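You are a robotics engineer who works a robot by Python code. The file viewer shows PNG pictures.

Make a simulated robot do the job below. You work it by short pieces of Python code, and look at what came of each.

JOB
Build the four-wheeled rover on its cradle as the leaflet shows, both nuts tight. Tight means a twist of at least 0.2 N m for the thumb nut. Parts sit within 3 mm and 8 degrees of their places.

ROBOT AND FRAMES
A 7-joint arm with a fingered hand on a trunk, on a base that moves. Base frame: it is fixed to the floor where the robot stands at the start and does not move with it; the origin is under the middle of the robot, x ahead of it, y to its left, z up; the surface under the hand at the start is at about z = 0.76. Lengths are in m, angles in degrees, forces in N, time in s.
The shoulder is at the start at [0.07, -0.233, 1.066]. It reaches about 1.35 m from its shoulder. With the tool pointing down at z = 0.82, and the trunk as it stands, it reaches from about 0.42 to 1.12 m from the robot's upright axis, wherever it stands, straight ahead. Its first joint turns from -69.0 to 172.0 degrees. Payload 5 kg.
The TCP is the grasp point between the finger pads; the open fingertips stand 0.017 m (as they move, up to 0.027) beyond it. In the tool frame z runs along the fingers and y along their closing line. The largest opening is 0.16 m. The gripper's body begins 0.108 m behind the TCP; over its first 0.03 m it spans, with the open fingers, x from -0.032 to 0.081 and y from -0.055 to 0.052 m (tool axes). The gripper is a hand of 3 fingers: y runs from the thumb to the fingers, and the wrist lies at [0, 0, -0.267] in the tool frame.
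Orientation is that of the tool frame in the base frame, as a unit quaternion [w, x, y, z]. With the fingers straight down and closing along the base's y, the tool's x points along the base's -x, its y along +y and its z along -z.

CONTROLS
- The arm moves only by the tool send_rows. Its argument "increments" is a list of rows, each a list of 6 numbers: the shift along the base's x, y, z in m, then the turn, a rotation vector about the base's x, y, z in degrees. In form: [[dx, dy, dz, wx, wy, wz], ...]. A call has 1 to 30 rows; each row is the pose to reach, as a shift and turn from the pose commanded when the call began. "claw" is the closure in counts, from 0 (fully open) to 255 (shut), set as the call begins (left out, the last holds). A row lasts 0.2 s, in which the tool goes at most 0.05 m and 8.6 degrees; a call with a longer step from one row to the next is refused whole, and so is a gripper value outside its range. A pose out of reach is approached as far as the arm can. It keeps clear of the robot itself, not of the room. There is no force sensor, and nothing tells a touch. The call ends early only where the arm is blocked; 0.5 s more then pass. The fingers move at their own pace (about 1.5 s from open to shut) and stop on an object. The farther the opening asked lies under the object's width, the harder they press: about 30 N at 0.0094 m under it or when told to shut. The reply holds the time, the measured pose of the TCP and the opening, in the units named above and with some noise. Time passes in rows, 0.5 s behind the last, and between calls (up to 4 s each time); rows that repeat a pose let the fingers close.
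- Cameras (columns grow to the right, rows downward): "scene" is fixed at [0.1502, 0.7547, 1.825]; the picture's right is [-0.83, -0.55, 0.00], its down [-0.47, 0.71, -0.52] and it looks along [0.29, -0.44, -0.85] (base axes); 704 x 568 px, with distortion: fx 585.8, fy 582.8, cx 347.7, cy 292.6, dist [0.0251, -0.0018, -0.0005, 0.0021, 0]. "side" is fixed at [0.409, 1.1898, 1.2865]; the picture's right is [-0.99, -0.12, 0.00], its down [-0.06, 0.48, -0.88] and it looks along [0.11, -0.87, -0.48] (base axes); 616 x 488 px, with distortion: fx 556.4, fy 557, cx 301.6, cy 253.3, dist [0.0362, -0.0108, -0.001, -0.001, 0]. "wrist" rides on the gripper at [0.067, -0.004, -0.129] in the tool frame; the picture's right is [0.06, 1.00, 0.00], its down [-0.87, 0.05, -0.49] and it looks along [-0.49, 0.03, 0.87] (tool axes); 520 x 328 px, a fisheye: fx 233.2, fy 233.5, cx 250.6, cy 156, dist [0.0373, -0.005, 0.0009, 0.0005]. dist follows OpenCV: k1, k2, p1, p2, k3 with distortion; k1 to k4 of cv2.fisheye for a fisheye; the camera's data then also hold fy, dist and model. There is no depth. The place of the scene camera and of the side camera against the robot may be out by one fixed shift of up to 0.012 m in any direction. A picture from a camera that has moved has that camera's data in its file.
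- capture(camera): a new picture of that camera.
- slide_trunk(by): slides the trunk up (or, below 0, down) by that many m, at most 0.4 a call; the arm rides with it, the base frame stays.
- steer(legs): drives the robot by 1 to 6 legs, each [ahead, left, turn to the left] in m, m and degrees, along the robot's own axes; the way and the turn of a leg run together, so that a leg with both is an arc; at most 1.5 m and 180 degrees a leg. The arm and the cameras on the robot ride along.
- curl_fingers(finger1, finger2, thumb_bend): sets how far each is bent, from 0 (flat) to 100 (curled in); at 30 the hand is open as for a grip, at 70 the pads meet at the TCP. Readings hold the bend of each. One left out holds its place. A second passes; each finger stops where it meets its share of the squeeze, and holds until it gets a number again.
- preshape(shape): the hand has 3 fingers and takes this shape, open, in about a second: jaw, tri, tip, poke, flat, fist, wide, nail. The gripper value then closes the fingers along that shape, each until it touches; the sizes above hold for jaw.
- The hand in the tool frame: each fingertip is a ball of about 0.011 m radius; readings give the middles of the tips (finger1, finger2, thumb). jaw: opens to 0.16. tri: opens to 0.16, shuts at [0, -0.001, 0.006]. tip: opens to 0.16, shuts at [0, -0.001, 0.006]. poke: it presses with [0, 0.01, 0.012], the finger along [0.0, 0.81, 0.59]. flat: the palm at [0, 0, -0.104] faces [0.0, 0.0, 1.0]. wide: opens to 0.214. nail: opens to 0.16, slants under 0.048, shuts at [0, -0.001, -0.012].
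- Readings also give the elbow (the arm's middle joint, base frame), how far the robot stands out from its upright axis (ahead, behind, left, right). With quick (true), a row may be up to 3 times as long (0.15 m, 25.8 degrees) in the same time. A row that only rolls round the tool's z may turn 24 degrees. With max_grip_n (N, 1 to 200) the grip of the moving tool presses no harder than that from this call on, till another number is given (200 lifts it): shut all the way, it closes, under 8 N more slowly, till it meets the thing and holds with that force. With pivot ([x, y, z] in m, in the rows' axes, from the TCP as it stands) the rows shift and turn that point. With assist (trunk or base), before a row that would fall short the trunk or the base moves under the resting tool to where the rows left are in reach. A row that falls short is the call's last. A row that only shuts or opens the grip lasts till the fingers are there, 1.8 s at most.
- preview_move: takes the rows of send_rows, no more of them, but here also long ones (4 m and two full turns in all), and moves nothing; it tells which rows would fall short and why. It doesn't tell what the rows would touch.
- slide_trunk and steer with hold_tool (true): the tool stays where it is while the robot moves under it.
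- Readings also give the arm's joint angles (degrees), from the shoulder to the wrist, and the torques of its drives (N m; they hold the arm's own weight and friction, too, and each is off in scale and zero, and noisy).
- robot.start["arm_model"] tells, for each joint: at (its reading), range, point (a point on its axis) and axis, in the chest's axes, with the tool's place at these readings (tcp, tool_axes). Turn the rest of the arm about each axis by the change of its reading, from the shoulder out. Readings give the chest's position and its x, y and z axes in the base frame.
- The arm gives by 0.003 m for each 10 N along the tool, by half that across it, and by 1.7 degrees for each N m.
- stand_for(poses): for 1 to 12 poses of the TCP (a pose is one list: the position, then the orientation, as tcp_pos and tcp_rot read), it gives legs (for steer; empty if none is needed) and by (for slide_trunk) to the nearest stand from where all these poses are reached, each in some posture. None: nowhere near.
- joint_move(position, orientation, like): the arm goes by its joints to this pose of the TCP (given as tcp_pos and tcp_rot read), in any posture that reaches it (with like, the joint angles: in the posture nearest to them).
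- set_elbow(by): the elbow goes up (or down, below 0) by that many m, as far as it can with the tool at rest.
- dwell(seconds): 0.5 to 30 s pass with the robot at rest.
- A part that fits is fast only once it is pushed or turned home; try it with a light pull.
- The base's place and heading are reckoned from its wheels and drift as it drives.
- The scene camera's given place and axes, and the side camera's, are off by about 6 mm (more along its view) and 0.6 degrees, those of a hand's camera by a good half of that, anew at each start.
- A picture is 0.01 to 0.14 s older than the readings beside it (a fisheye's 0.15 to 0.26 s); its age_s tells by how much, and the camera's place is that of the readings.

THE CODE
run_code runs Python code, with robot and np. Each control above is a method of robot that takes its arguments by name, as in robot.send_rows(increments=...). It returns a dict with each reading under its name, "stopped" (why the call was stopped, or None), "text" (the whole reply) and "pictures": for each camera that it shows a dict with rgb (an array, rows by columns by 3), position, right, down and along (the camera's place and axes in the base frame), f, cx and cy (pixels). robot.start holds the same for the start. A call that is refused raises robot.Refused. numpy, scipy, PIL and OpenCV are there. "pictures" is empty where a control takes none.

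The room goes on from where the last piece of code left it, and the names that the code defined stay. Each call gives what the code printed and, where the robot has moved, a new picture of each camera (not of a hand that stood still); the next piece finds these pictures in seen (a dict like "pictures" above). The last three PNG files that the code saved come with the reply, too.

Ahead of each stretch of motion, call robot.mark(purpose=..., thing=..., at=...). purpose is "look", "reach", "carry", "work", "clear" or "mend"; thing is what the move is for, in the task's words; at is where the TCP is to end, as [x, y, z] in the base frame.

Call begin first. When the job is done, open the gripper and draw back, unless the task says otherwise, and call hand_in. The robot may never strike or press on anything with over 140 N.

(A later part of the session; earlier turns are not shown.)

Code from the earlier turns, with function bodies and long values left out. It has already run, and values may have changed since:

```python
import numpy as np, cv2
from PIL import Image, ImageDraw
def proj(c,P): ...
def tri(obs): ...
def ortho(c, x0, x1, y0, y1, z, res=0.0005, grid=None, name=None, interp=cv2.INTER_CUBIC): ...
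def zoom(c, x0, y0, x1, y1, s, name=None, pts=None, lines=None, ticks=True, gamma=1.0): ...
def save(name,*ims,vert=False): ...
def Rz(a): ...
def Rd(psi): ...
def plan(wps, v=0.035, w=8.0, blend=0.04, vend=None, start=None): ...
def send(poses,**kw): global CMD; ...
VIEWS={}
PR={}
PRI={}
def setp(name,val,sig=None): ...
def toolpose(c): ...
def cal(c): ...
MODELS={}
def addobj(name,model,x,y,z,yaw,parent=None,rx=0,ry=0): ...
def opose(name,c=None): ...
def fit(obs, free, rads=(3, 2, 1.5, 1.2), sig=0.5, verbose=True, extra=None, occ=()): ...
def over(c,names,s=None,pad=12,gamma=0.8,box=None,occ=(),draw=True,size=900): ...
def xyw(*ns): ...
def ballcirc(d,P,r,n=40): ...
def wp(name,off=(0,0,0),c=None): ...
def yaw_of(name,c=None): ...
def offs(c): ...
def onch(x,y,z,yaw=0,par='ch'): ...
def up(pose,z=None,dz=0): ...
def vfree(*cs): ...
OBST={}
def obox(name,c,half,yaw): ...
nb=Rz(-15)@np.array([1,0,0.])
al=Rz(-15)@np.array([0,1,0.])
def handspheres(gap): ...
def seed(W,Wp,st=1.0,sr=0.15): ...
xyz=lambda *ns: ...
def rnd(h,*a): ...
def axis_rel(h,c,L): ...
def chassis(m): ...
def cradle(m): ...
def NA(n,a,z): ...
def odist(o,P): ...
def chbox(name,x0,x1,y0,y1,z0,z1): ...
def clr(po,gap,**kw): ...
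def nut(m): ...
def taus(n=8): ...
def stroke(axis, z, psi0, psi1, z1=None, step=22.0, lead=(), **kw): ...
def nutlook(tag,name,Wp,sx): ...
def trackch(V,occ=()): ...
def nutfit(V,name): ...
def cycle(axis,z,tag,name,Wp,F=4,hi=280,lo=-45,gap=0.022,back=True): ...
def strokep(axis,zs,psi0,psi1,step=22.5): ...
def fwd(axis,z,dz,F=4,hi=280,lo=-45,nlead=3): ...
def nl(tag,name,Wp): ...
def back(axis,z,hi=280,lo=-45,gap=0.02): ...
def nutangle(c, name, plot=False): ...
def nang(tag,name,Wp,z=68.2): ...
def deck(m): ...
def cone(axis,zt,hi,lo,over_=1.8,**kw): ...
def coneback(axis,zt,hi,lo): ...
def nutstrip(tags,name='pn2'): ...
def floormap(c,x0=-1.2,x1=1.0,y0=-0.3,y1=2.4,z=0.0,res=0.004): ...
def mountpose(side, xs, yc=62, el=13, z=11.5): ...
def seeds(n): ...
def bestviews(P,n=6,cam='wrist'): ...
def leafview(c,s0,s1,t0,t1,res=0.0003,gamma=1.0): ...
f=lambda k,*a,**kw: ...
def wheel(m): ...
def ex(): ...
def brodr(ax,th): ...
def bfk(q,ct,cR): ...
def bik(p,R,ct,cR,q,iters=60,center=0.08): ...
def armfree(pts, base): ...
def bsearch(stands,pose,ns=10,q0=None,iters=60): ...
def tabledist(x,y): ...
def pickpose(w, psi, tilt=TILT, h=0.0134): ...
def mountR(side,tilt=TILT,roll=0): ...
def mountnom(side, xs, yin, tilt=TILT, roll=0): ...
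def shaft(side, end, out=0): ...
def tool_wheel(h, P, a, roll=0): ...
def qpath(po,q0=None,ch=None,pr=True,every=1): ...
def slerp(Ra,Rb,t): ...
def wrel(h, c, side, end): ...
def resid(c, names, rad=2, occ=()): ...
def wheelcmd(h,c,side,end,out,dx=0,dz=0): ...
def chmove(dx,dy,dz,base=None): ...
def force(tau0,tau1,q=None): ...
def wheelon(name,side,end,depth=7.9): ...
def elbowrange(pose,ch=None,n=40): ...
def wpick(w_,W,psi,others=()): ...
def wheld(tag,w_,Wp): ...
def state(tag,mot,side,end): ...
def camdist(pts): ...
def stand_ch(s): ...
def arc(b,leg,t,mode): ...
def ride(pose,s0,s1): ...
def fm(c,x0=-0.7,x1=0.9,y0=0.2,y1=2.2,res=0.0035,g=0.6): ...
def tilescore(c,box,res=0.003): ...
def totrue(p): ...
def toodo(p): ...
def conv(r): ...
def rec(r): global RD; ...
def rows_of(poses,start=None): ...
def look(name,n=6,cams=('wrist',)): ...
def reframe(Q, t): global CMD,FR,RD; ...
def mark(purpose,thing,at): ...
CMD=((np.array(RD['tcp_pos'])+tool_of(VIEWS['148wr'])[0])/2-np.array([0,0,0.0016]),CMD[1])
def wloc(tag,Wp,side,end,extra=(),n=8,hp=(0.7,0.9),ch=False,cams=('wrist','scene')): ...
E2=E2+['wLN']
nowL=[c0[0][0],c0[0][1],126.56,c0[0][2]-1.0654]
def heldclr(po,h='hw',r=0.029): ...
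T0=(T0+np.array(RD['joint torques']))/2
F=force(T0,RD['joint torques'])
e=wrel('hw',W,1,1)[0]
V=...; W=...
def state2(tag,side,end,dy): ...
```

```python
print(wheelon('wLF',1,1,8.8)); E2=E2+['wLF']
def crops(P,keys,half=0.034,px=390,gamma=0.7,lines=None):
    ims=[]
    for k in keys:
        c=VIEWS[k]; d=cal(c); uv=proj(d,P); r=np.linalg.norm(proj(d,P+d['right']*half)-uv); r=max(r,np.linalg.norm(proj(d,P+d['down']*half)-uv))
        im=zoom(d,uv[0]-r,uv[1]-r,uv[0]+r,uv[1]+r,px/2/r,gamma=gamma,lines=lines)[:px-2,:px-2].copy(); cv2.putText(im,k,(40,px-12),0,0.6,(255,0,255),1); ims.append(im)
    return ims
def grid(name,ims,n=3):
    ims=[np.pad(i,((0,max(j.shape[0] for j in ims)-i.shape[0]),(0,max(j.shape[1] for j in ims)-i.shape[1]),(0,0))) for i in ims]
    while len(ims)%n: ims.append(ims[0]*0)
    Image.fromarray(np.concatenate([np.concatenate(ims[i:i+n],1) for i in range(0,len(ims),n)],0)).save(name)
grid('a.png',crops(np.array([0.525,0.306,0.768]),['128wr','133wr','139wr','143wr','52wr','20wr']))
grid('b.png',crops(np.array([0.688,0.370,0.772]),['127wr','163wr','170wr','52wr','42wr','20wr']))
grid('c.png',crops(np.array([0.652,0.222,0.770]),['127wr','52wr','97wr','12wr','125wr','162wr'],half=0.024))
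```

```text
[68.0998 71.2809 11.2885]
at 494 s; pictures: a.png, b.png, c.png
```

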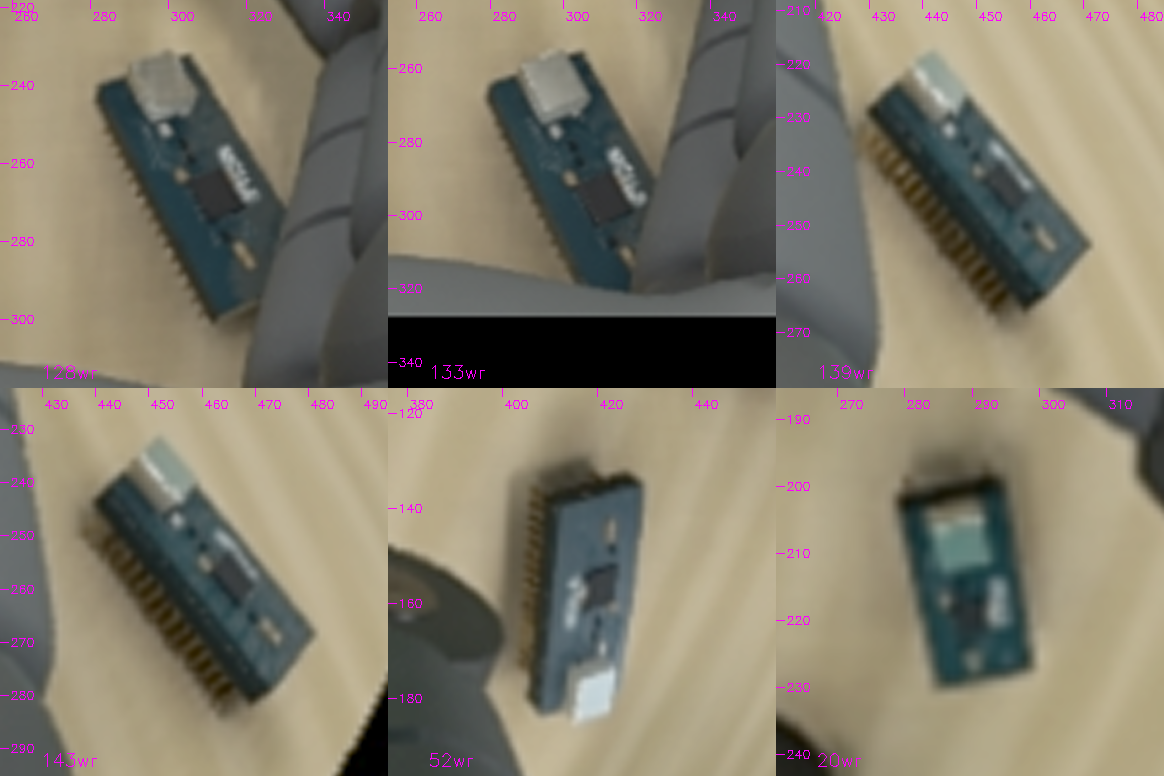

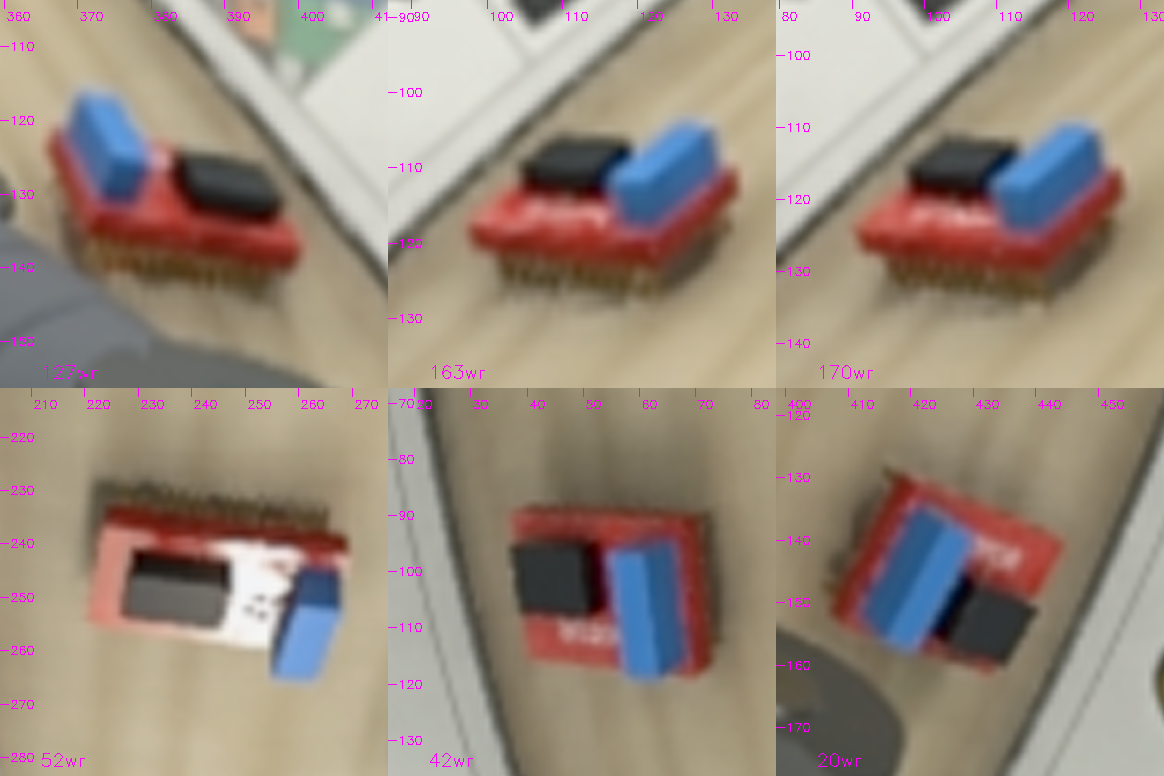

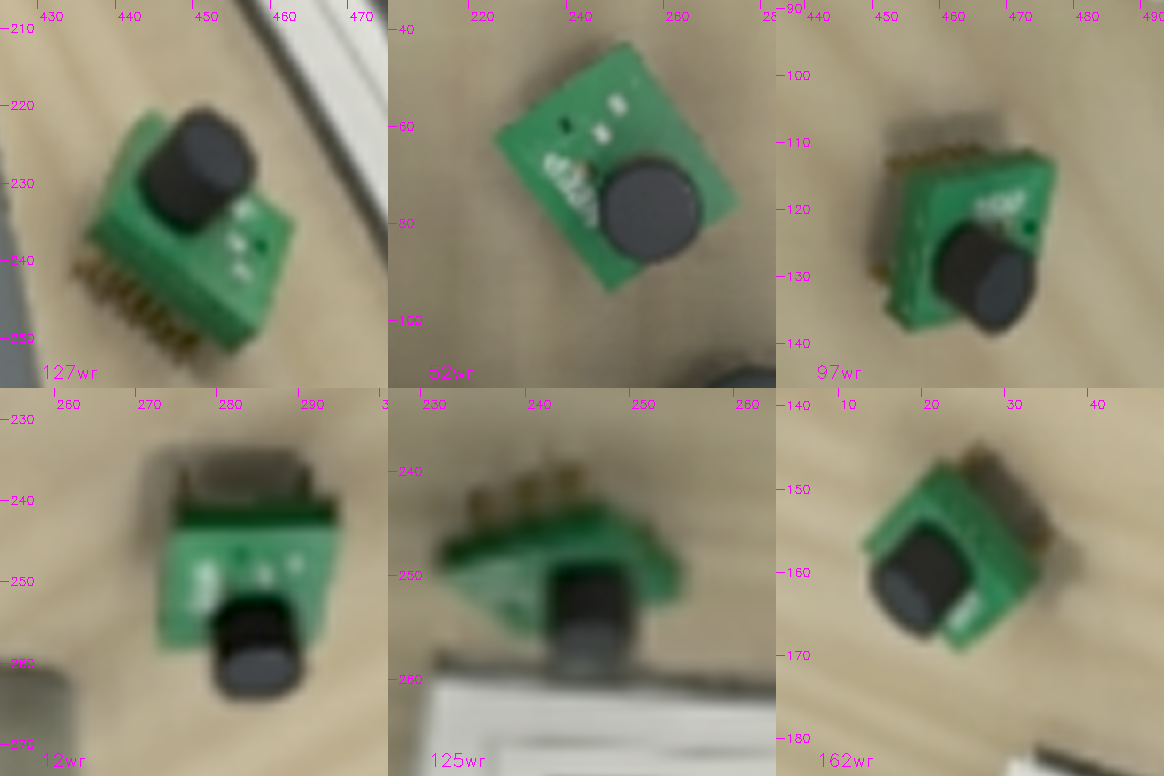

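```python
def oo(P,k,z,h=0.035): 
    im=ortho(cal(VIEWS[k]),P[0]-h,P[0]+h,P[1]-h,P[1]+h,z,res=h/195,grid=0.01); im=(255*(im/255.)**0.75).astype(np.uint8); cv2.putText(im,k,(60,380),0,0.6,(255,255,0),1); return im
grid('a.png',[oo((0.525,0.306),k,0.7725) for k in('128wr','139wr','52wr')]+[oo((0.688,0.370),k,0.7725) for k in('42wr','20wr','52wr')])
grid('b.png',[oo((0.652,0.222),k,0.7725,0.025) for k in('52wr','97wr','127wr')])
```

```text
at 494 s; pictures: a.png, b.png
```

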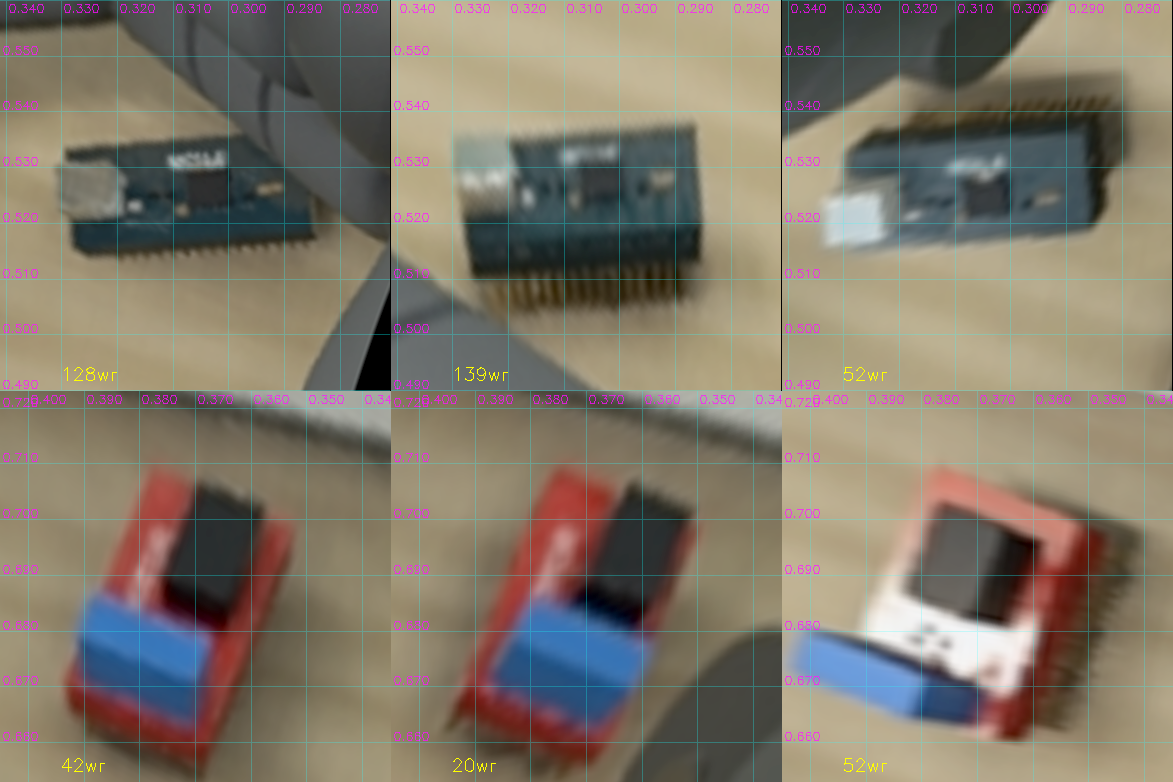

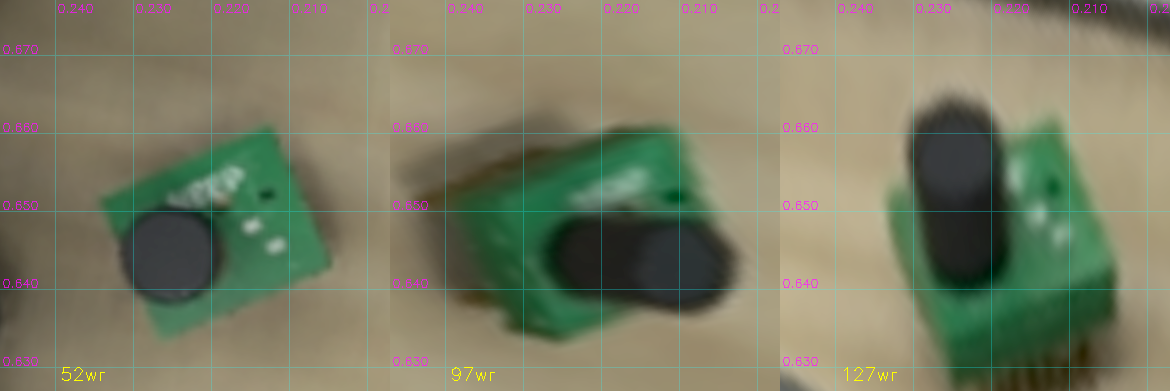

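```python
def board(m,p,n=(8,14)):
    g=lambda k:PR[p+'.'+k]
    m.box(-g('w'),g('w'),-g('l'),g('l'),-g('t'),0,n=(n[0],n[1],3),wb=0.6,wv=0.7)
    for s in(1,-1):
        m.solid(s*g('px')-0.3,s*g('px')+0.3,-g('pl'),g('pl'),-g('t')-g('ph'),-g('t'))
        m.line((s*g('px'),-g('pl'),-g('t')-g('ph')),(s*g('px'),g('pl'),-g('t')-g('ph')),8,0.15)
    return g
def mcu(m):
    g=board(m,'mc'); m.box(-g('uw'),g('uw'),g('u0'),g('u1'),0,g('uh'),n=(5,6,2),wb=0.5,w=0.8)
def redm(m):
    g=board(m,'rd',(10,14)); m.box(-g('uw'),g('uw'),g('u0'),g('u1'),0,g('uh'),n=(9,3,4),wb=0.6,w=0.9); m.box(g('hx')-g('hw'),g('hx')+g('hw'),g('h0'),g('h1'),0,g('hh'),n=(6,8,3),wb=0.6,w=0.9)
def beepm(m):
    g=board(m,'bp',(9,10)); m.cyl((g('bx'),g('by'),0),2,g('br'),0,g('bh'),n=4,nc=22,w0=0.7,w1=1.0)
MODELS.update(mcu=mcu,redm=redm,beepm=beepm)
for p,d_ in {'mc':dict(w=9,l=21.3,t=5.5,px=6.5,pl=18.5,ph=6.3,uw=4.7,u0=10,u1=20.5,uh=4),'rd':dict(w=14,l=21,t=5.5,px=11.55,pl=18,ph=6.3,uw=11,u0=12.5,u1=18.5,uh=9,hx=0,hw=6,h0=-15,h1=3,hh=6),'bp':dict(w=9.7,l=11.7,t=5.5,px=7.7,pl=8.5,ph=6.3,bx=0,by=5,br=5.8,bh=9)}.items():
    for k,v in d_.items(): setp(p+'.'+k,v,1.5 if k not in('px','pl','ph') else 0.5)
addobj('mcu','mcu',526.2,307.5,772.7,4.6); addobj('red','redm',684.3,373,772.7,68.8); addobj('beep','beepm',647.2,219.4,772.7,23.2)
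MV={'mcu':['128wr','130wr','133wr','139wr','141wr','143wr','52wr','53wr','20wr','19wr'],'red':['127wr','163wr','166wr','170wr','52wr','53wr','42wr','41wr','20wr','19wr','149wr','124wr'],'beep':['127wr','52wr','53wr','97wr','96wr','12wr','11wr','162wr','161wr','124wr']}
def fitmod(n,p,keys,rads=(2.5,2,1.5,1.2,1.0)):
    keepP=dict(PR); keepI=dict(PRI); cs=[VIEWS[k] for k in keys]; vf=[k for k in vfree(*cs) if k[-2]=='.']
    for k in vf: PRI[k]=(PR[k],0.5)
    dims=[k for k in PR if k.startswith(p+'.') and k[3:] not in('px','pl','ph')]
    for k in xyz(n)+[n+'.yaw']: PRI[k]=(PR[k],2)
    ex_=lambda: np.array([(PR[n+'.z']-PR[p+'.t']-PR[p+'.ph']-PR['tz'])/0.4])
    fit([(c,[n]) for c in cs]+[(VIEWS['148si'],[n]),(VIEWS['148sc'],[n])],xyz(n)+[n+'.yaw']+dims+[p+'.ph']+vf,rads=rads,extra=ex_,occ=[])
    ims=[over(c,[n],size=385,pad=5,gamma=0.7) for c in cs]
    for k in vf: PR[k]=keepP.get(k,0.); PRI[k]=keepI.get(k,PRI[k])
    return ims
ims=fitmod('mcu','mc',MV['mcu']); grid('a.png',[ims[i] for i in(0,2,3,5,6,8)])
ims=fitmod('red','rd',MV['red']); grid('b.png',[ims[i] for i in(0,1,4,6,8,11)])
ims=fitmod('beep','bp',MV['beep']); grid('c.png',[ims[i] for i in(0,1,3,5,7,9)])
```

```text
128wr n85 med0.22 | 130wr n76 med0.22 | 133wr n69 med0.27 | 139wr n105 med0.14 | 141wr n95 med0.14 | 143wr n100 med0.15 | 52wr n113 med0.19 | 53wr n114 med0.14 | 20wr n139 med0.13 | 19wr n124 med0.16 | 148si n69 med0.61 | 148sc n114 med0.36
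mcu.x 525.63(0.16), mcu.y 307.21(0.17), mcu.z 773.00(0.20), mcu.yaw 4.44(0.15), mc.w 8.99(0.04), mc.l 21.39(0.07), mc.t 5.09(0.15), mc.uw 4.07(0.06), mc.u0 11.53(0.11), mc.u1 21.48(0.11), mc.uh 4.01(0.10), mc.ph 6.87(0.33)
127wr n150 med0.26 | 163wr n142 med0.23 | 166wr n137 med0.25 | 170wr n139 med0.22 | 52wr n178 med0.21 | 53wr n174 med0.18 | 42wr n158 med0.22 | 41wr n153 med0.21 | 20wr n166 med0.26 | 19wr n165 med0.26 | 149wr n143 med0.26 | 124wr n167 med0.20 | 148si n160 med0.24 | 148sc n140 med0.34
red.x 684.66(0.17), red.y 372.30(0.17), red.z 772.65(0.17), red.yaw 67.78(0.17), rd.w 14.07(0.06), rd.l 20.75(0.08), rd.t 5.33(0.17), rd.uw 10.75(0.09), rd.u0 11.92(0.14), rd.u1 20.04(0.12), rd.uh 9.06(0.11), rd.hx -1.67(0.11), rd.hw 8.16(0.09), rd.h0 -15.69(0.14), rd.h1 1.77(0.15), rd.hh 5.97(0.11), rd.ph 6.51(0.33)
127wr n101 med0.14 | 52wr n101 med0.26 | 53wr n106 med0.21 | 97wr n111 med0.20 | 96wr n110 med0.24 | 12wr n102 med0.20 | 11wr n103 med0.25 | 162wr n105 med0.18 | 161wr n107 med0.14 | 124wr n94 med0.22 | 148si n110 med0.35 | 148sc n100 med0.31
beep.x 647.13(0.16), beep.y 218.90(0.20), beep.z 772.59(0.19), beep.yaw 23.55(0.25), bp.w 9.96(0.04), bp.l 12.03(0.06), bp.t 5.20(0.19), bp.bx -1.08(0.07), bp.by 5.09(0.09), bp.br 5.72(0.04), bp.bh 9.08(0.09), bp.ph 6.53(0.34)
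at 494 s; pictures: a.png, b.png, c.png
```

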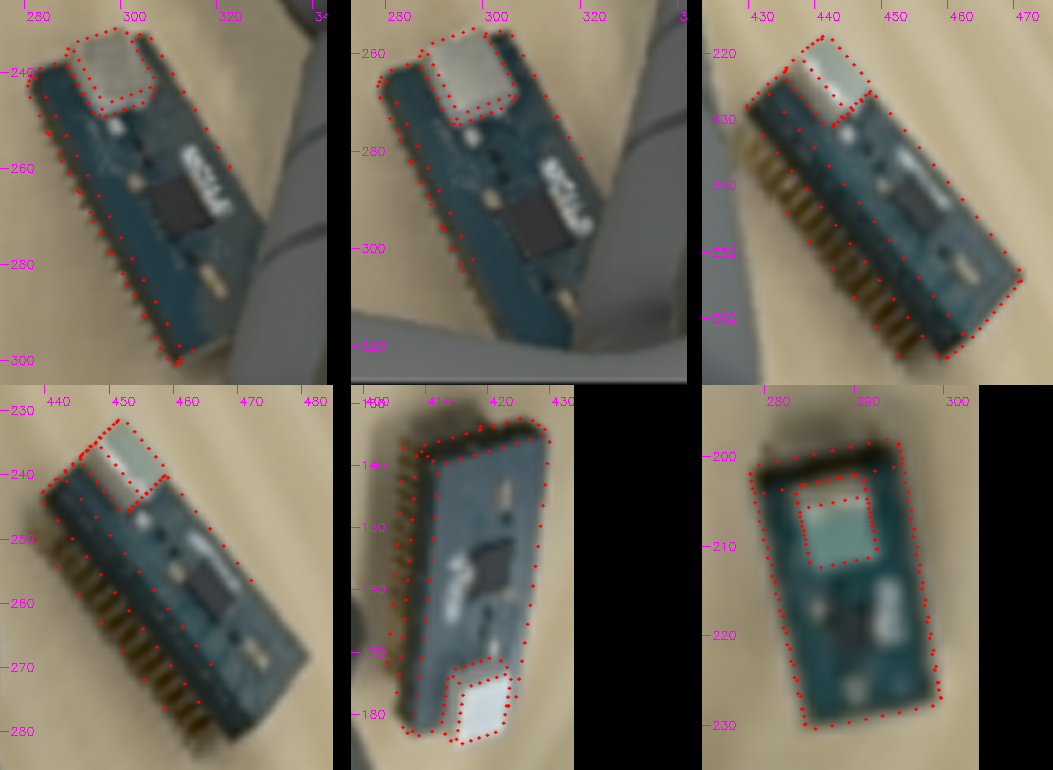

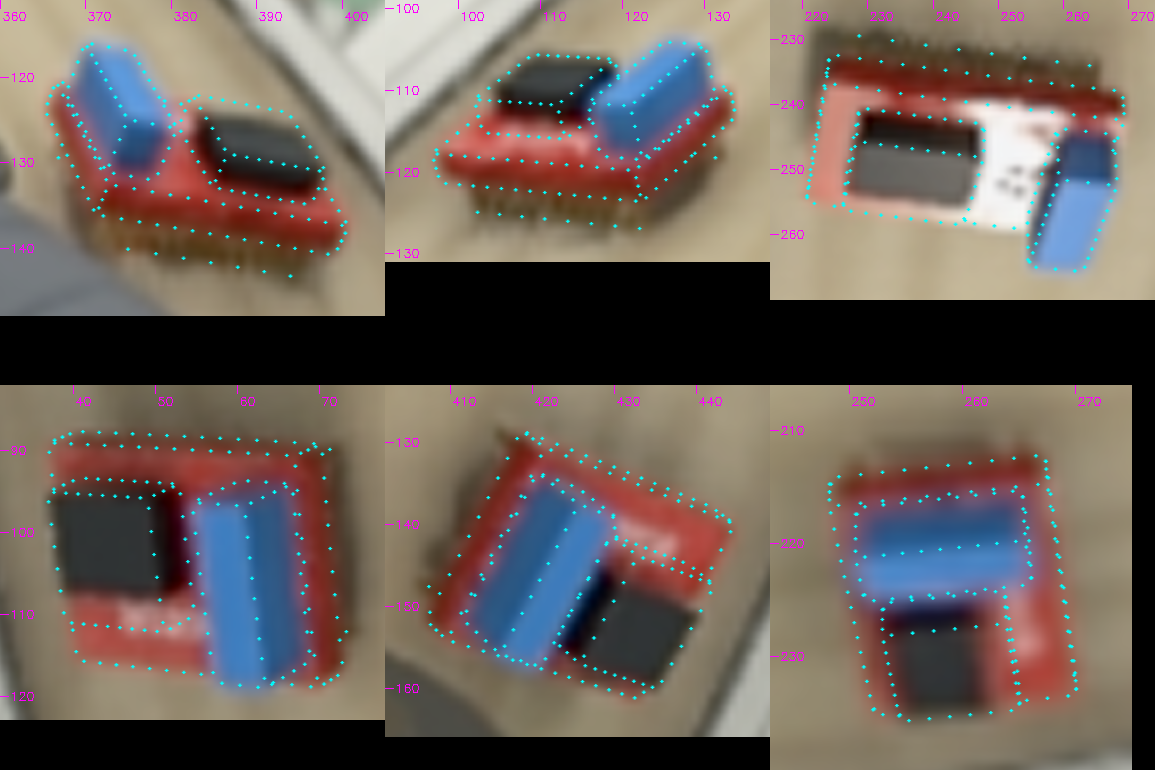

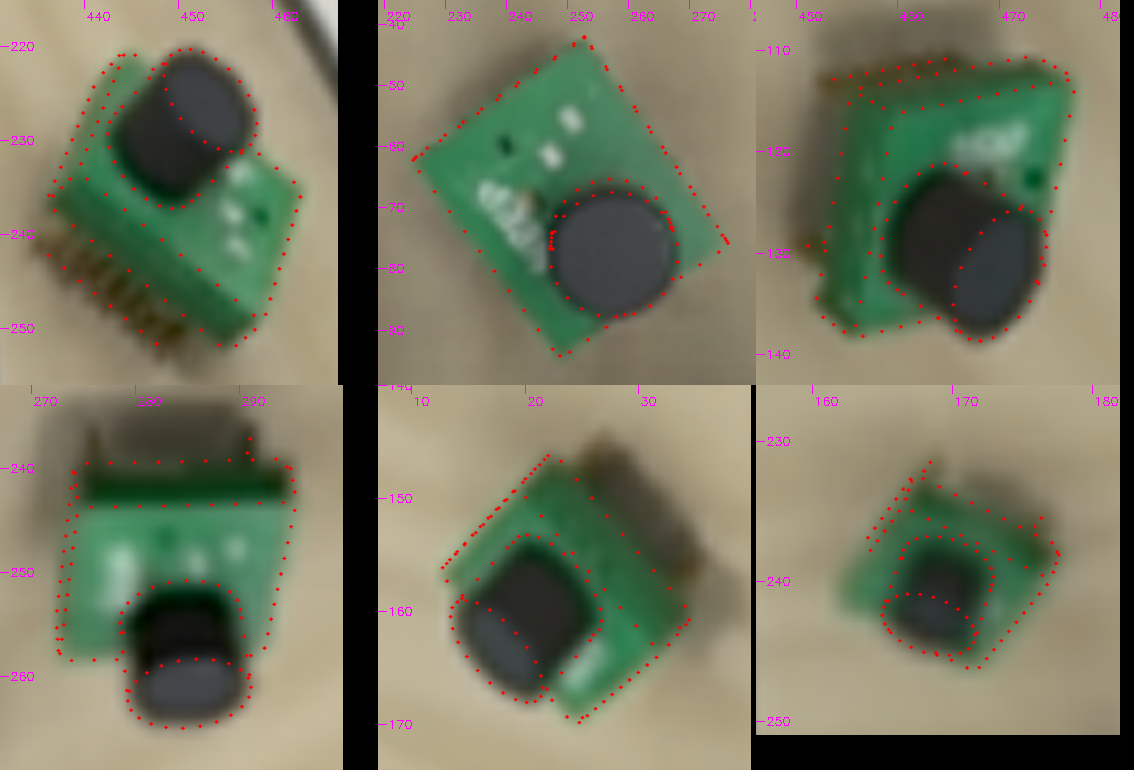

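```python
P=np.array([0.603,0.160,0.785]); print(bestviews(P,25))
grid('a.png',crops(P,['125wr','147wr','145wr','127wr','163wr','97wr','148si','148sc','0wr'],half=0.04))
_,o,u,v=OBST['leaf']
f=lambda k,*a,**kw: leafview(VIEWS[k],*a,**kw)[::-1,::-1]
save('b.png',f('162wr',0.0,1.0,0.0,0.33,0.00036),f('125wr',0.0,0.28,0.0,0.33,0.00022),vert=True)
```

```text
[(0.219, '12wr', [360, 233]), (0.238, '11wr', [345, 208]), (0.271, '126wr', [182, 254]), (0.276, '125wr', [185, 243]), (0.279, '97wr', [483, 184]), (0.28, '96wr', [480, 183]), (0.295, '95wr', [462, 161]), (0.362, '147wr', [401, 100]), (0.383, '64wr', [27, 169]), (0.387, '20wr', [346, 280]), (0.391, '19wr', [346, 272]), (0.395, '146wr', [313, 293]), (0.401, '111wr', [50, 172]), (0.401, '63wr', [39, 153]), (0.402, '145wr', [311, 279]), (0.404, '62wr', [39, 151]), (0.405, '110wr', [51, 170]), (0.405, '115wr', [55, 179]), (0.406, '116wr', [53, 178]), (0.412, '112wr', [82, 210]), (0.413, '119wr', [80, 207]), (0.415, '118wr', [77, 204]), (0.418, '113wr', [105, 231]), (0.419, '122wr', [82, 204]), (0.421, '117wr', [110, 236])]
at 494 s; pictures: a.png, b.png
```

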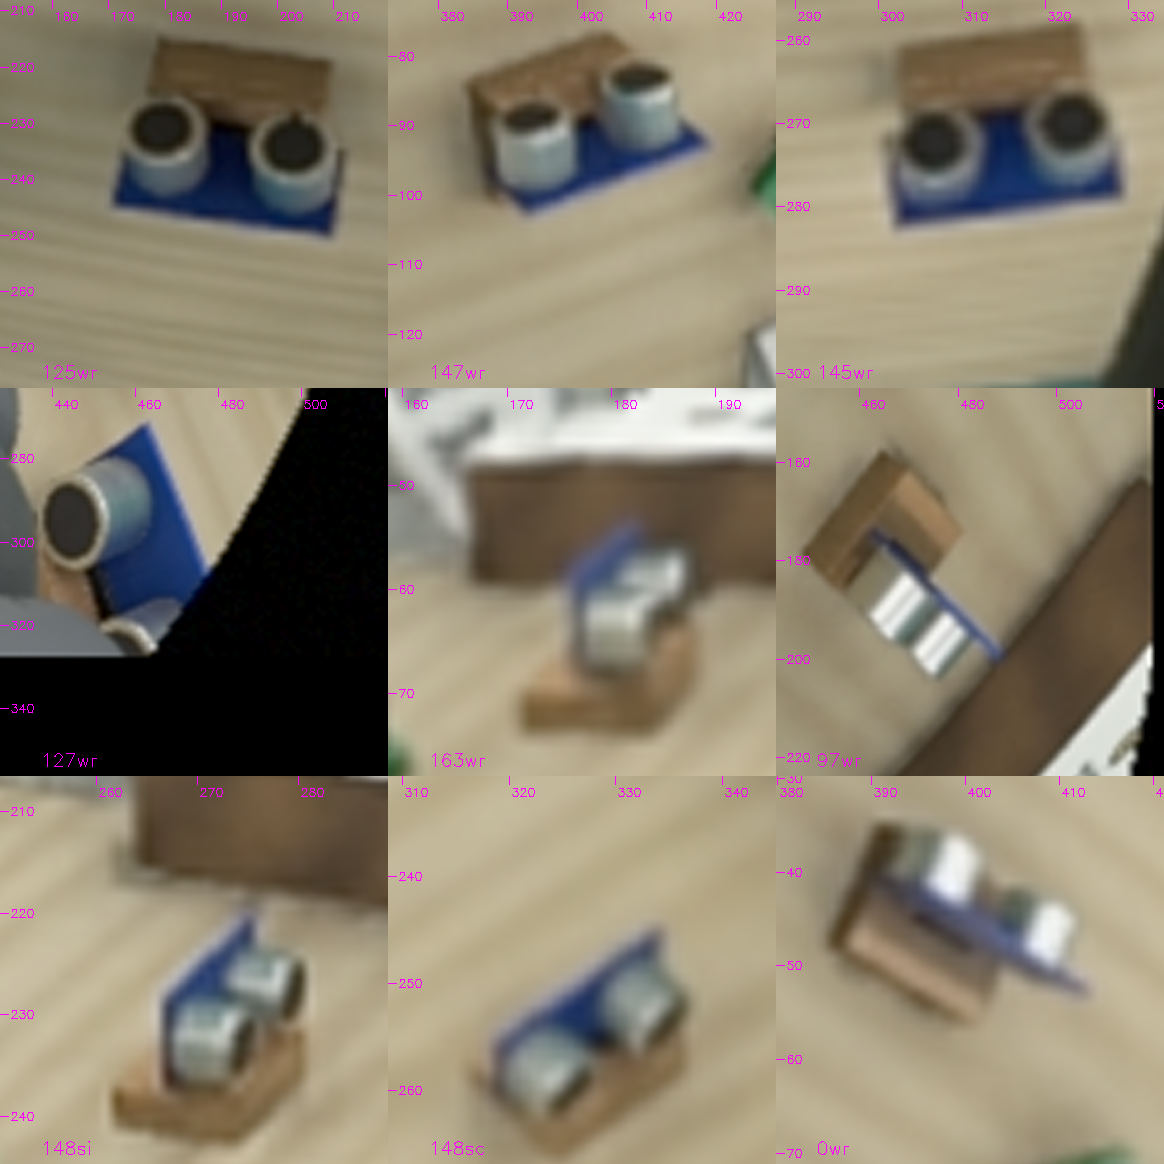

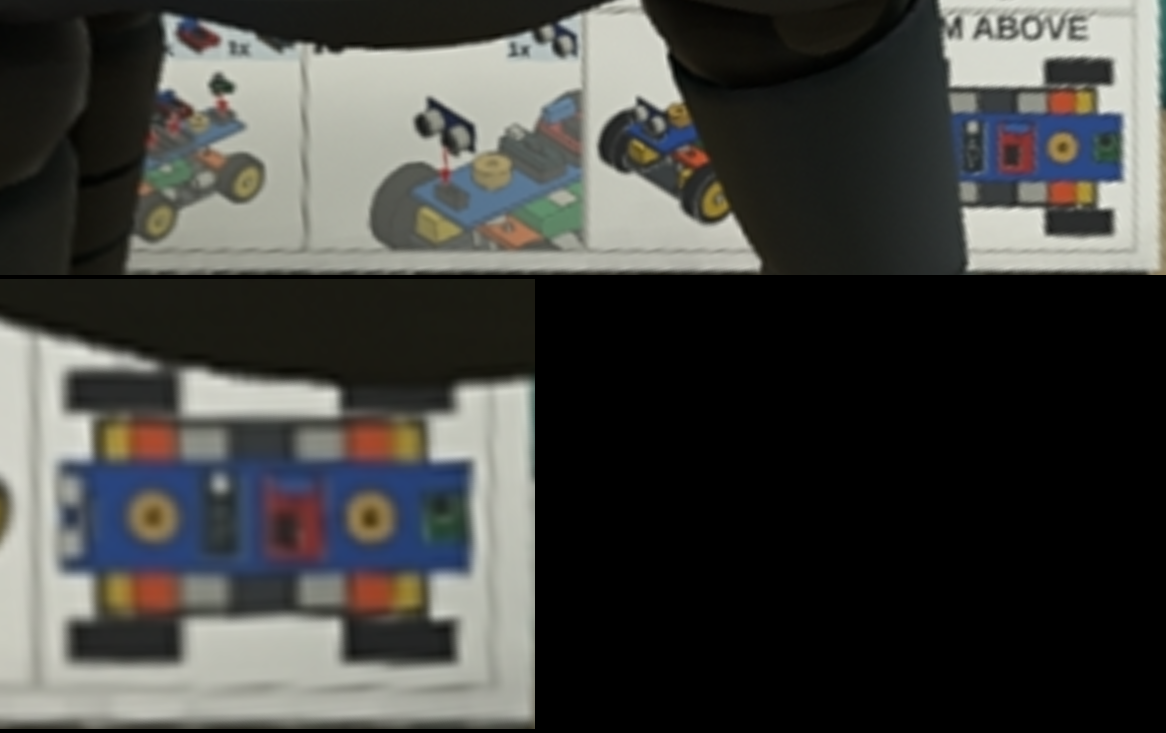

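```python
def sonar(m):
    # origin: middle of the board's top edge; the transducers face -x
    g=lambda k:PR['sn.'+k]
    m.box(-g('t'),g('t'),-g('l'),g('l'),-g('h'),0,n=(2,14,7),wb=0.4)
    for s in(1,-1): m.cyl((0,s*g('cy'),-g('cz')),0,g('r'),-g('t')-g('cl'),-g('t'),n=5,nc=22,w0=1.0,w1=0.5); m.circle((-g('t')-g('cl'),s*g('cy'),-g('cz')),0,g('ri'),16,0.8)
def holder(m):
    g=lambda k:PR['ho.'+k]; m.box(-g('a'),g('a'),-g('b'),g('b'),-g('h'),0,n=(8,10,2),wb=0.5)
MODELS.update(sonar=sonar,holder=holder)
c1,c2=cal(VIEWS['148si']),cal(VIEWS['125wr']); c3=cal(VIEWS['148sc']); c4=cal(VIEWS['147wr'])
A_,e1=tri([(c1,(266.7,228.5)),(c2,(210,250)),(c3,(318.3,255.3)),(c4,(419,92.3))]); B_,e2=tri([(c1,(275.5,219.5)),(c2,(171,244.5)),(c3,(334.3,244.8)),(c4,(393,102.5))])
print(np.round(A_,4),np.round(B_,4),np.linalg.norm(A_-B_),e1,e2)
mid=(A_+B_)/2; d_=A_-B_; yaw=np.degrees(np.arctan2(-d_[0],d_[1])); print(mid,yaw)
for k,v in dict(t=0.8,l=22.5,h=22,cy=13,cz=11,r=8,cl=12,ri=6).items(): setp('sn.'+k,v,1.5 if k!='t' else 0.3)
for k,v in dict(a=14,b=18,h=8).items(): setp('ho.'+k,v,3)
addobj('son','sonar',*(mid*1e3),yaw); addobj('hol','holder',mid[0]*1e3,mid[1]*1e3,PR['tz']+8,yaw)
ks=['125wr','126wr','147wr','145wr','127wr','163wr','97wr','148si','148sc']
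grid('a.png',[over(VIEWS[k],['son','hol'],size=385,pad=5,gamma=0.7) for k in ks])
```

```text
[0.6046 0.1891 0.7924] [0.5929 0.1466 0.7929] 0.04408945007213413 [array([-0.25,  0.02]), array([-0.67, -0.48]), array([0.23, 0.22]), array([0.66, 0.31])] [array([-0.03,  0.25]), array([-1.1 , -0.35]), array([-0.17, -0.16]), array([ 0.65, -0.16])]
[0.5987 0.1678 0.7926] -15.320430328221109
at 494 s; pictures: a.png
```

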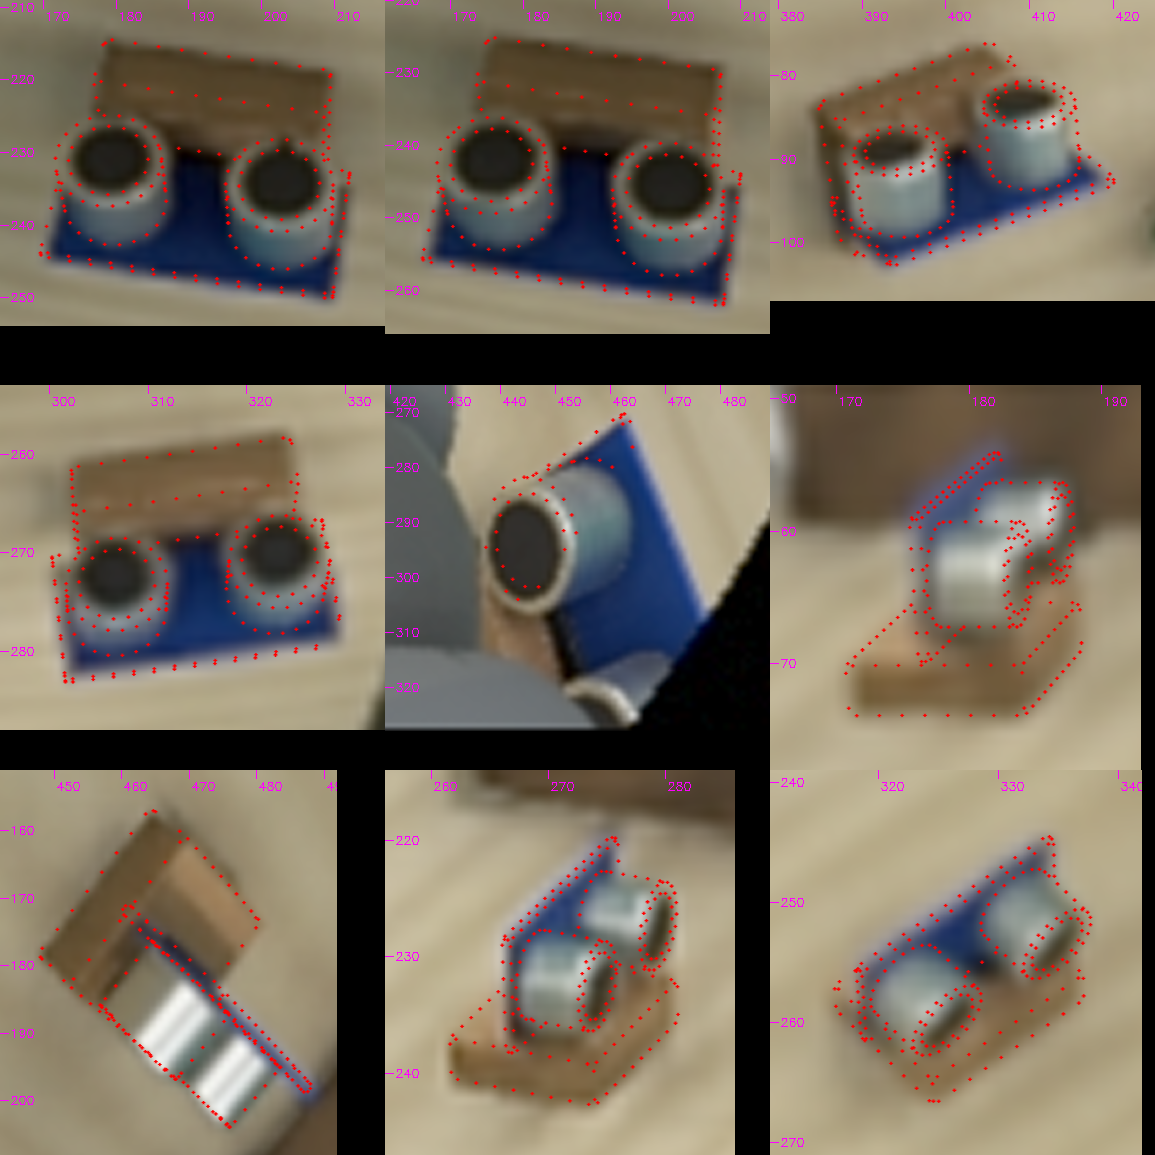

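```python
keepP=dict(PR); keepI=dict(PRI); ks=['125wr','126wr','147wr','145wr','127wr','163wr','166wr','97wr','96wr','95wr','0wr']; cs=[VIEWS[k] for k in ks]; vf=[k for k in vfree(*cs) if k[-2]=='.']
for k in vf: PRI[k]=(PR[k],0.5)
for k in xyz('son')+['son.yaw']+xyw('hol'): PRI[k]=(PR[k],2)
fit([(c,['son','hol']) for c in cs+[VIEWS['148si'],VIEWS['148sc']]],xyz('son')+['son.yaw']+xyw('hol')+[k for k in PR if k.startswith('sn.') or k.startswith('ho.')]+['hol.z']+vf,rads=(2,1.5,1.2,1.0),extra=lambda:np.array([(PR['hol.z']-PR['ho.h']-PR['tz'])/0.2]))
for k in vf: PR[k]=keepP.get(k,0.); PRI[k]=keepI.get(k,PRI[k])
PR['rd.hx']=-1.7; PR['rd.hw']=6.0
def modbox(n,half,zc,zh): obox(n,np.r_[wp(n)[:2],zc],[half[0]*1e-3,half[1]*1e-3,zh],yaw_of(n))
modbox('mcu',(9,21.4),0.768,0.008); modbox('red',(14,21),0.771,0.0105); modbox('beep',(10,12),0.771,0.0105)
obox('son',wp('son',(-4,0,-16)),[0.014,0.0225,0.016],yaw_of('son'))
POSES={'mcuP':(wp('mcu')+[0,0,0.008],Rd(4.4)),'redP':(wp('red')+[0,0,0.008],Rd(67.8)),'beepP':(wp('beep')+[0,0,0.008],Rd(23.5)),'sonP':(wp('son')+[0,0,-0.004],Rd(75)),'sonP2':(wp('son')+[0,0,-0.004],Rd(-105)),
 'mcuD':(onch(-20,0,85)[0],Rd(-15)),'redD':(onch(16,0,85)[0],Rd(-15)),'beepD':(onch(91,0,85)[0],Rd(-15)),'sonD':(onch(-90,0,90)[0],Rd(75)),'sonD2':(onch(-90,0,90)[0],Rd(-105))}
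qL=[-35,67,-116,96,63,-30,111]
for k,p in POSES.items():
    r=bsearch([nowL],p,ns=1,q0=[qL]); print(k,np.round(r[0]),np.round(r[1][0]),np.round(r[2][0,3],2),np.round(r[4],2))
```

```text
125wr n218 med0.34 | 126wr n215 med0.35 | 147wr n206 med0.44 | 145wr n210 med0.30 | 127wr n47 med0.29 | 163wr n191 med0.33 | 166wr n194 med0.27 | 97wr n194 med0.27 | 96wr n206 med0.30 | 95wr n210 med0.28 | 0wr n130 med0.53 | 148si n212 med0.35 | 148sc n218 med0.32
son.x 598.19(0.15), son.y 168.32(0.19), son.z 792.55(0.19), son.yaw -15.42(0.16), hol.x 598.06(0.17), hol.y 167.49(0.23), hol.yaw -15.83(0.42), sn.t 0.87(0.06), sn.l 22.02(0.10), sn.h 22.42(0.52), sn.cy 12.50(0.08), sn.cz 10.87(0.13), sn.r 7.47(0.06), sn.cl 11.68(0.11), sn.ri 5.70(0.12), ho.a 13.88(0.10), ho.b 17.67(0.14), ho.h 9.35(0.23), hol.z 769.99(0.21)
mcuP [16.] [ -49.   55. -103.   93.   68.  -23.   92.] [0.55 0.71 1.29] [0.25]
redP [17.] [ -49.   59. -107.   77.   66.  -15.   47.] [0.55 0.74 1.32] [0.14]
beepP [11.] [ -55.   45. -105.   68.   70.  -18.   87.] [0.54 0.61 1.29] [0.14]
sonP [9.] [ -57.   41. -104.   70.   72.  -19.   30.] [0.54 0.57 1.28] [0.17]
sonP2 [-99.] [-66.  41. -61.  80.  55.  -3. 172.] [0.55 0.55 1.32] [0.11]
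mcuD [14.] [ -43.   74. -107.  121.   70.  -25.  100.] [0.54 0.87 1.39] [0.35]
redD [14.] [ -44.   74. -108.  118.   70.  -23.  104.] [0.54 0.87 1.39] [0.35]
beepD [13.] [ -46.   72. -109.  109.   71.  -19.  111.] [0.55 0.85 1.39] [0.32]
sonD [13.] [ -42.   74. -104.  129.   71.  -30.    3.] [0.54 0.87 1.38] [0.29]
sonD2 [-99.] [-47.  74. -98. 129.  69. -30. 172.] [0.54 0.87 1.39] [0.29]
at 494 s; pictures: none, as the robot has not moved
```

```python
Qc=opose('ch')[1]
def wheelobst(n):
    t,R=opose(n); OBST[n]=('w',t-R[:,2]*0.0105,R[:,2].copy(),0.029,0.0105)
_odist2=globals().get('_odist2') or odist
def odist(o,P):
    if o[0]=='w':
        _,c,a,r,h=o; d=P-c; ax=d@a; A_=np.linalg.norm(d-ax[:,None]*a,axis=1)-r; b=np.abs(ax)-h
        return np.hypot(np.maximum(A_,0),np.maximum(b,0))+np.minimum(np.maximum(A_,b),0)
    return _odist2(o,P)
for n in('wRF','wRN','wLF','wLN'): wheelobst(n)
def modpick(n,yoff,psi=None,h=0.0134):
    psi=yaw_of(n) if psi is None else psi; c=wp(n); c[2]=PR['tz']*1e-3+h+0.0063; return c-Rz(psi)@np.array([0,yoff*1e-3,0]),Rd(psi)
Gm=modpick('mcu',1.0); clr([Gm],0.054,q0=qL,skip=('mcu',),lim=0.04); clr([modpick('mcu',1.0,184.4)],0.054,q0=[-49,55,-103,93,68,-23,-88],skip=('mcu',),lim=0.04)
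clr([modpick('red',0)],0.052,q0=qL,skip=('red',),lim=0.04); clr([modpick('beep',0.5)],0.034,q0=qL,skip=('beep',),lim=0.04)
p0=chmove(0,36,4)
wps=[p0,(onch(120,105,100)[0],slerp(CMD[1],Gm[1],0.5)),(onch(135,-60,125)[0],Gm[1]),up((Gm[0]-al*0.008,Gm[1]),dz=0.09),up(Gm,dz=0.02)]
kw=dict(v=[0.02,0.04,0.04,0.04,0.025],w=7.5,blend=[0.02,0.07,0.07,0.04])
po=plan(wps,**kw); qs=qpath(po,every=2); clr(po,0.076,lim=0.04); print(robot.preview_move(increments=rows_of(po))['text'])
```

```text
{'chassis': (22.6, 0, 18), 'shF': (20.7, 0, 5), 'stF': (31.2, 0, 6), 'wRF': (-2.4, 0, 17)} rows 1 ik err 0.0000 margin (11.0, 0, array([ -42.,   53., -114.,   91.,   73.,  -27.,   94.])) q end [ -42.   53. -114.   91.   73.  -27.   94.]
{'chassis': (24.8, 0, 30), 'shF': (21.0, 0, 29), 'stF': (30.9, 0, 30), 'wRF': (-0.6, 0, 30)} rows 1 ik err 0.0000 margin (15.7, 0, array([ -49.,   55., -103.,   92.,   68.,  -23.,  -88.])) q end [ -49.   55. -103.   92.   68.  -23.  -88.]
{'leaf': (1.0, 0, 24), 'leafbase': (3.6, 0, 24)} rows 1 ik err 0.0000 margin (12.5, 0, array([ -40.,   57., -122.,   76.,   71.,  -21.,   51.])) q end [ -40.   57. -122.   76.   71.  -21.   51.]
{'leaf': (16.3, 0, 24), 'leafbase': (17.6, 0, 24), 'son': (34.0, 0, 24)} rows 1 ik err 0.0000 margin (9.5, 0, array([ -49.,   44., -117.,   66.,   74.,  -24.,   91.])) q end [ -49.   44. -117.   66.   74.  -24.   91.]
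0 [0.552 0.539 0.816] [   6.   68. -123.   72.  -41.   60.   25.] dq 3 e 0.0000 m 24 free 0.047 elb [0.44 0.97 1.28]
2 [0.564 0.558 0.829] [   2.   73. -116.   74.  -40.   59.   28.] dq 7 e 0.0000 m 31 free 0.080 elb [0.46 0.97 1.32]
4 [0.577 0.554 0.852] [ -13.   81. -104.   81.  -20.   55.   47.] dq 11 e 0.0000 m 43 free 0.150 elb [0.5  0.96 1.4 ]
6 [0.589 0.547 0.875] [ -26.   86. -100.   87.    6.   48.   68.] dq 13 e 0.0000 m 40 free 0.218 elb [0.51 0.96 1.45]
8 [0.596 0.532 0.893] [ -33.   87. -103.   92.   28.   37.   82.] dq 10 e 0.0000 m 33 free 0.217 elb [0.51 0.96 1.47]
10 [0.597 0.501 0.908] [ -38.   85. -108.   96.   44.   23.   90.] dq 8 e 0.0000 m 28 free 0.232 elb [0.52 0.95 1.46]
12 [0.59  0.458 0.917] [ -43.   80. -112.  100.   57.    7.   92.] dq 8 e 0.0000 m 23 free 0.255 elb [0.53 0.91 1.43]
14 [0.581 0.414 0.921] [ -48.   73. -112.  103.   70.   -8.   92.] dq 7 e 0.0000 m 14 free 0.265 elb [0.55 0.85 1.4 ]
16 [0.566 0.368 0.914] [ -53.   65. -109.  103.   78.  -18.   89.] dq 4 e 0.0000 m 6 free 0.281 elb [0.56 0.78 1.37]
18 [0.532 0.312 0.876] [ -53.   59. -106.  100.   77.  -21.   86.] dq 3 e 0.0000 m 7 free 0.294 elb [0.56 0.73 1.33]
20 [0.525 0.303 0.829] [ -52.   56. -104.   96.   73.  -22.   88.] dq 2 e 0.0000 m 11 free 0.281 elb [0.56 0.71 1.31]
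22 [0.526 0.306 0.803] [ -50.   56. -103.   94.   70.  -23.   90.] dq 1 e 0.0000 m 14 free 0.267 elb [0.55 0.71 1.3 ]
24 [0.526 0.306 0.8  ] [ -50.   55. -103.   94.   70.  -23.   90.] dq 0 e 0.0000 m 14 free 0.264 elb [0.55 0.71 1.3 ]
{'chassis': (18.3, 24, 16), 'cradY': (17.8, 0, 12), 'deck': (33.2, 24, 18), 'skB': (35.9, 14, 0), 'shF': (15.8, 24, 2), 'stF': (28.0, 24, 4), 'mcu': (22.4, 24, 0), 'stud2': (39.6, 14, 0), 'wRF': (-7.4, 24, 14), 'rail2': (33.6, 0, 28), 'plate': (26.2, 0, 37), 'wLF': (11.8, 0, 0)} rows 25 ik err 0.0000 margin (6.7, 17, array([ -54.,   62., -106.,  102.,   77.,  -19.,   87.])) q end [ -51.   56. -102.   94.   70.  -23.   90.]
every row is in reach
fingertips at the last pose, as now bent (base frame): [[0.498, 0.307, 0.797], [0.528, 0.308, 0.797], [0.514, 0.237, 0.798]]
at 494 s; pictures: scene, wrist, side
```

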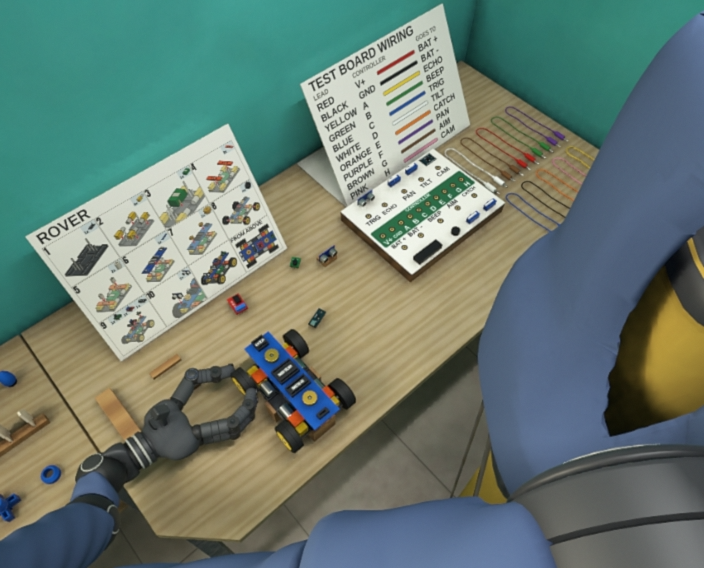

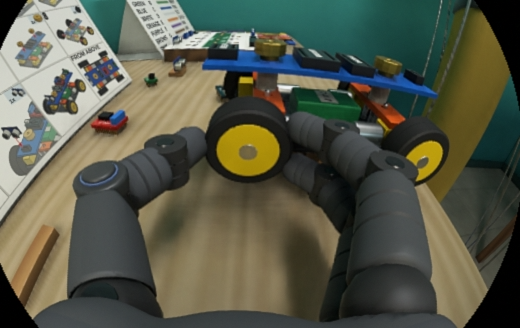

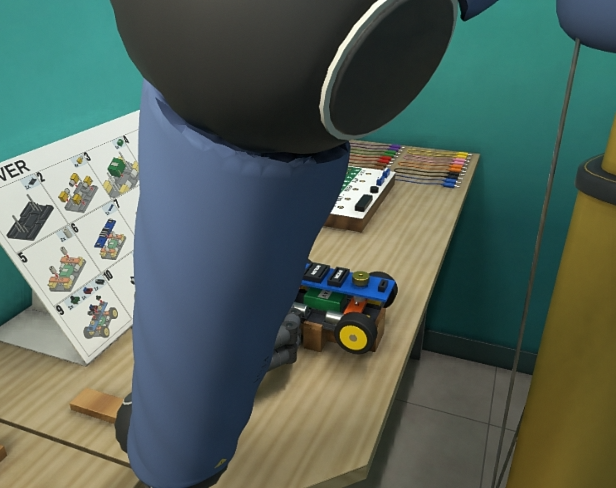

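```python
def handover(k,gap,box,s,H=None,gamma=0.7):
    c=VIEWS[k]; d=cal(c); p,R=toolpose(VIEWS[k[:-2]+'wr']); H=handspheres(gap) if H is None else H
    return zoom(d,*box,s,lines=[(ballcirc(d,p+R@h[:3],h[3]),(255,0,0)) for h in H[:36]],gamma=gamma)
save('a.png',handover('149sc',0.049,(140,435,280,555),4.3),zoom(VIEWS['149sc'],140,435,280,555,4.3,gamma=0.7))
save('b.png',handover('128si',0.048,(270,190,380,270),5.4),handover('144si',0.0755,(345,140,465,240),4.6))
im=ortho(cal(VIEWS['124wr']),0.65,0.77,0.31,0.43,0.7612,res=0.0002,grid=0.01); im2=ortho(cal(VIEWS['170wr']),0.65,0.77,0.31,0.43,0.7612,res=0.0002,grid=0.01)
save('c.png',im,im2); print(OBST['leaf'][1]@nb,(OBST['leaf'][1]+OBST['leaf'][2])@nb)
```

```text
0.6114546283832603 0.6113482573047906
at 494 s; pictures: a.png, b.png, c.png
```

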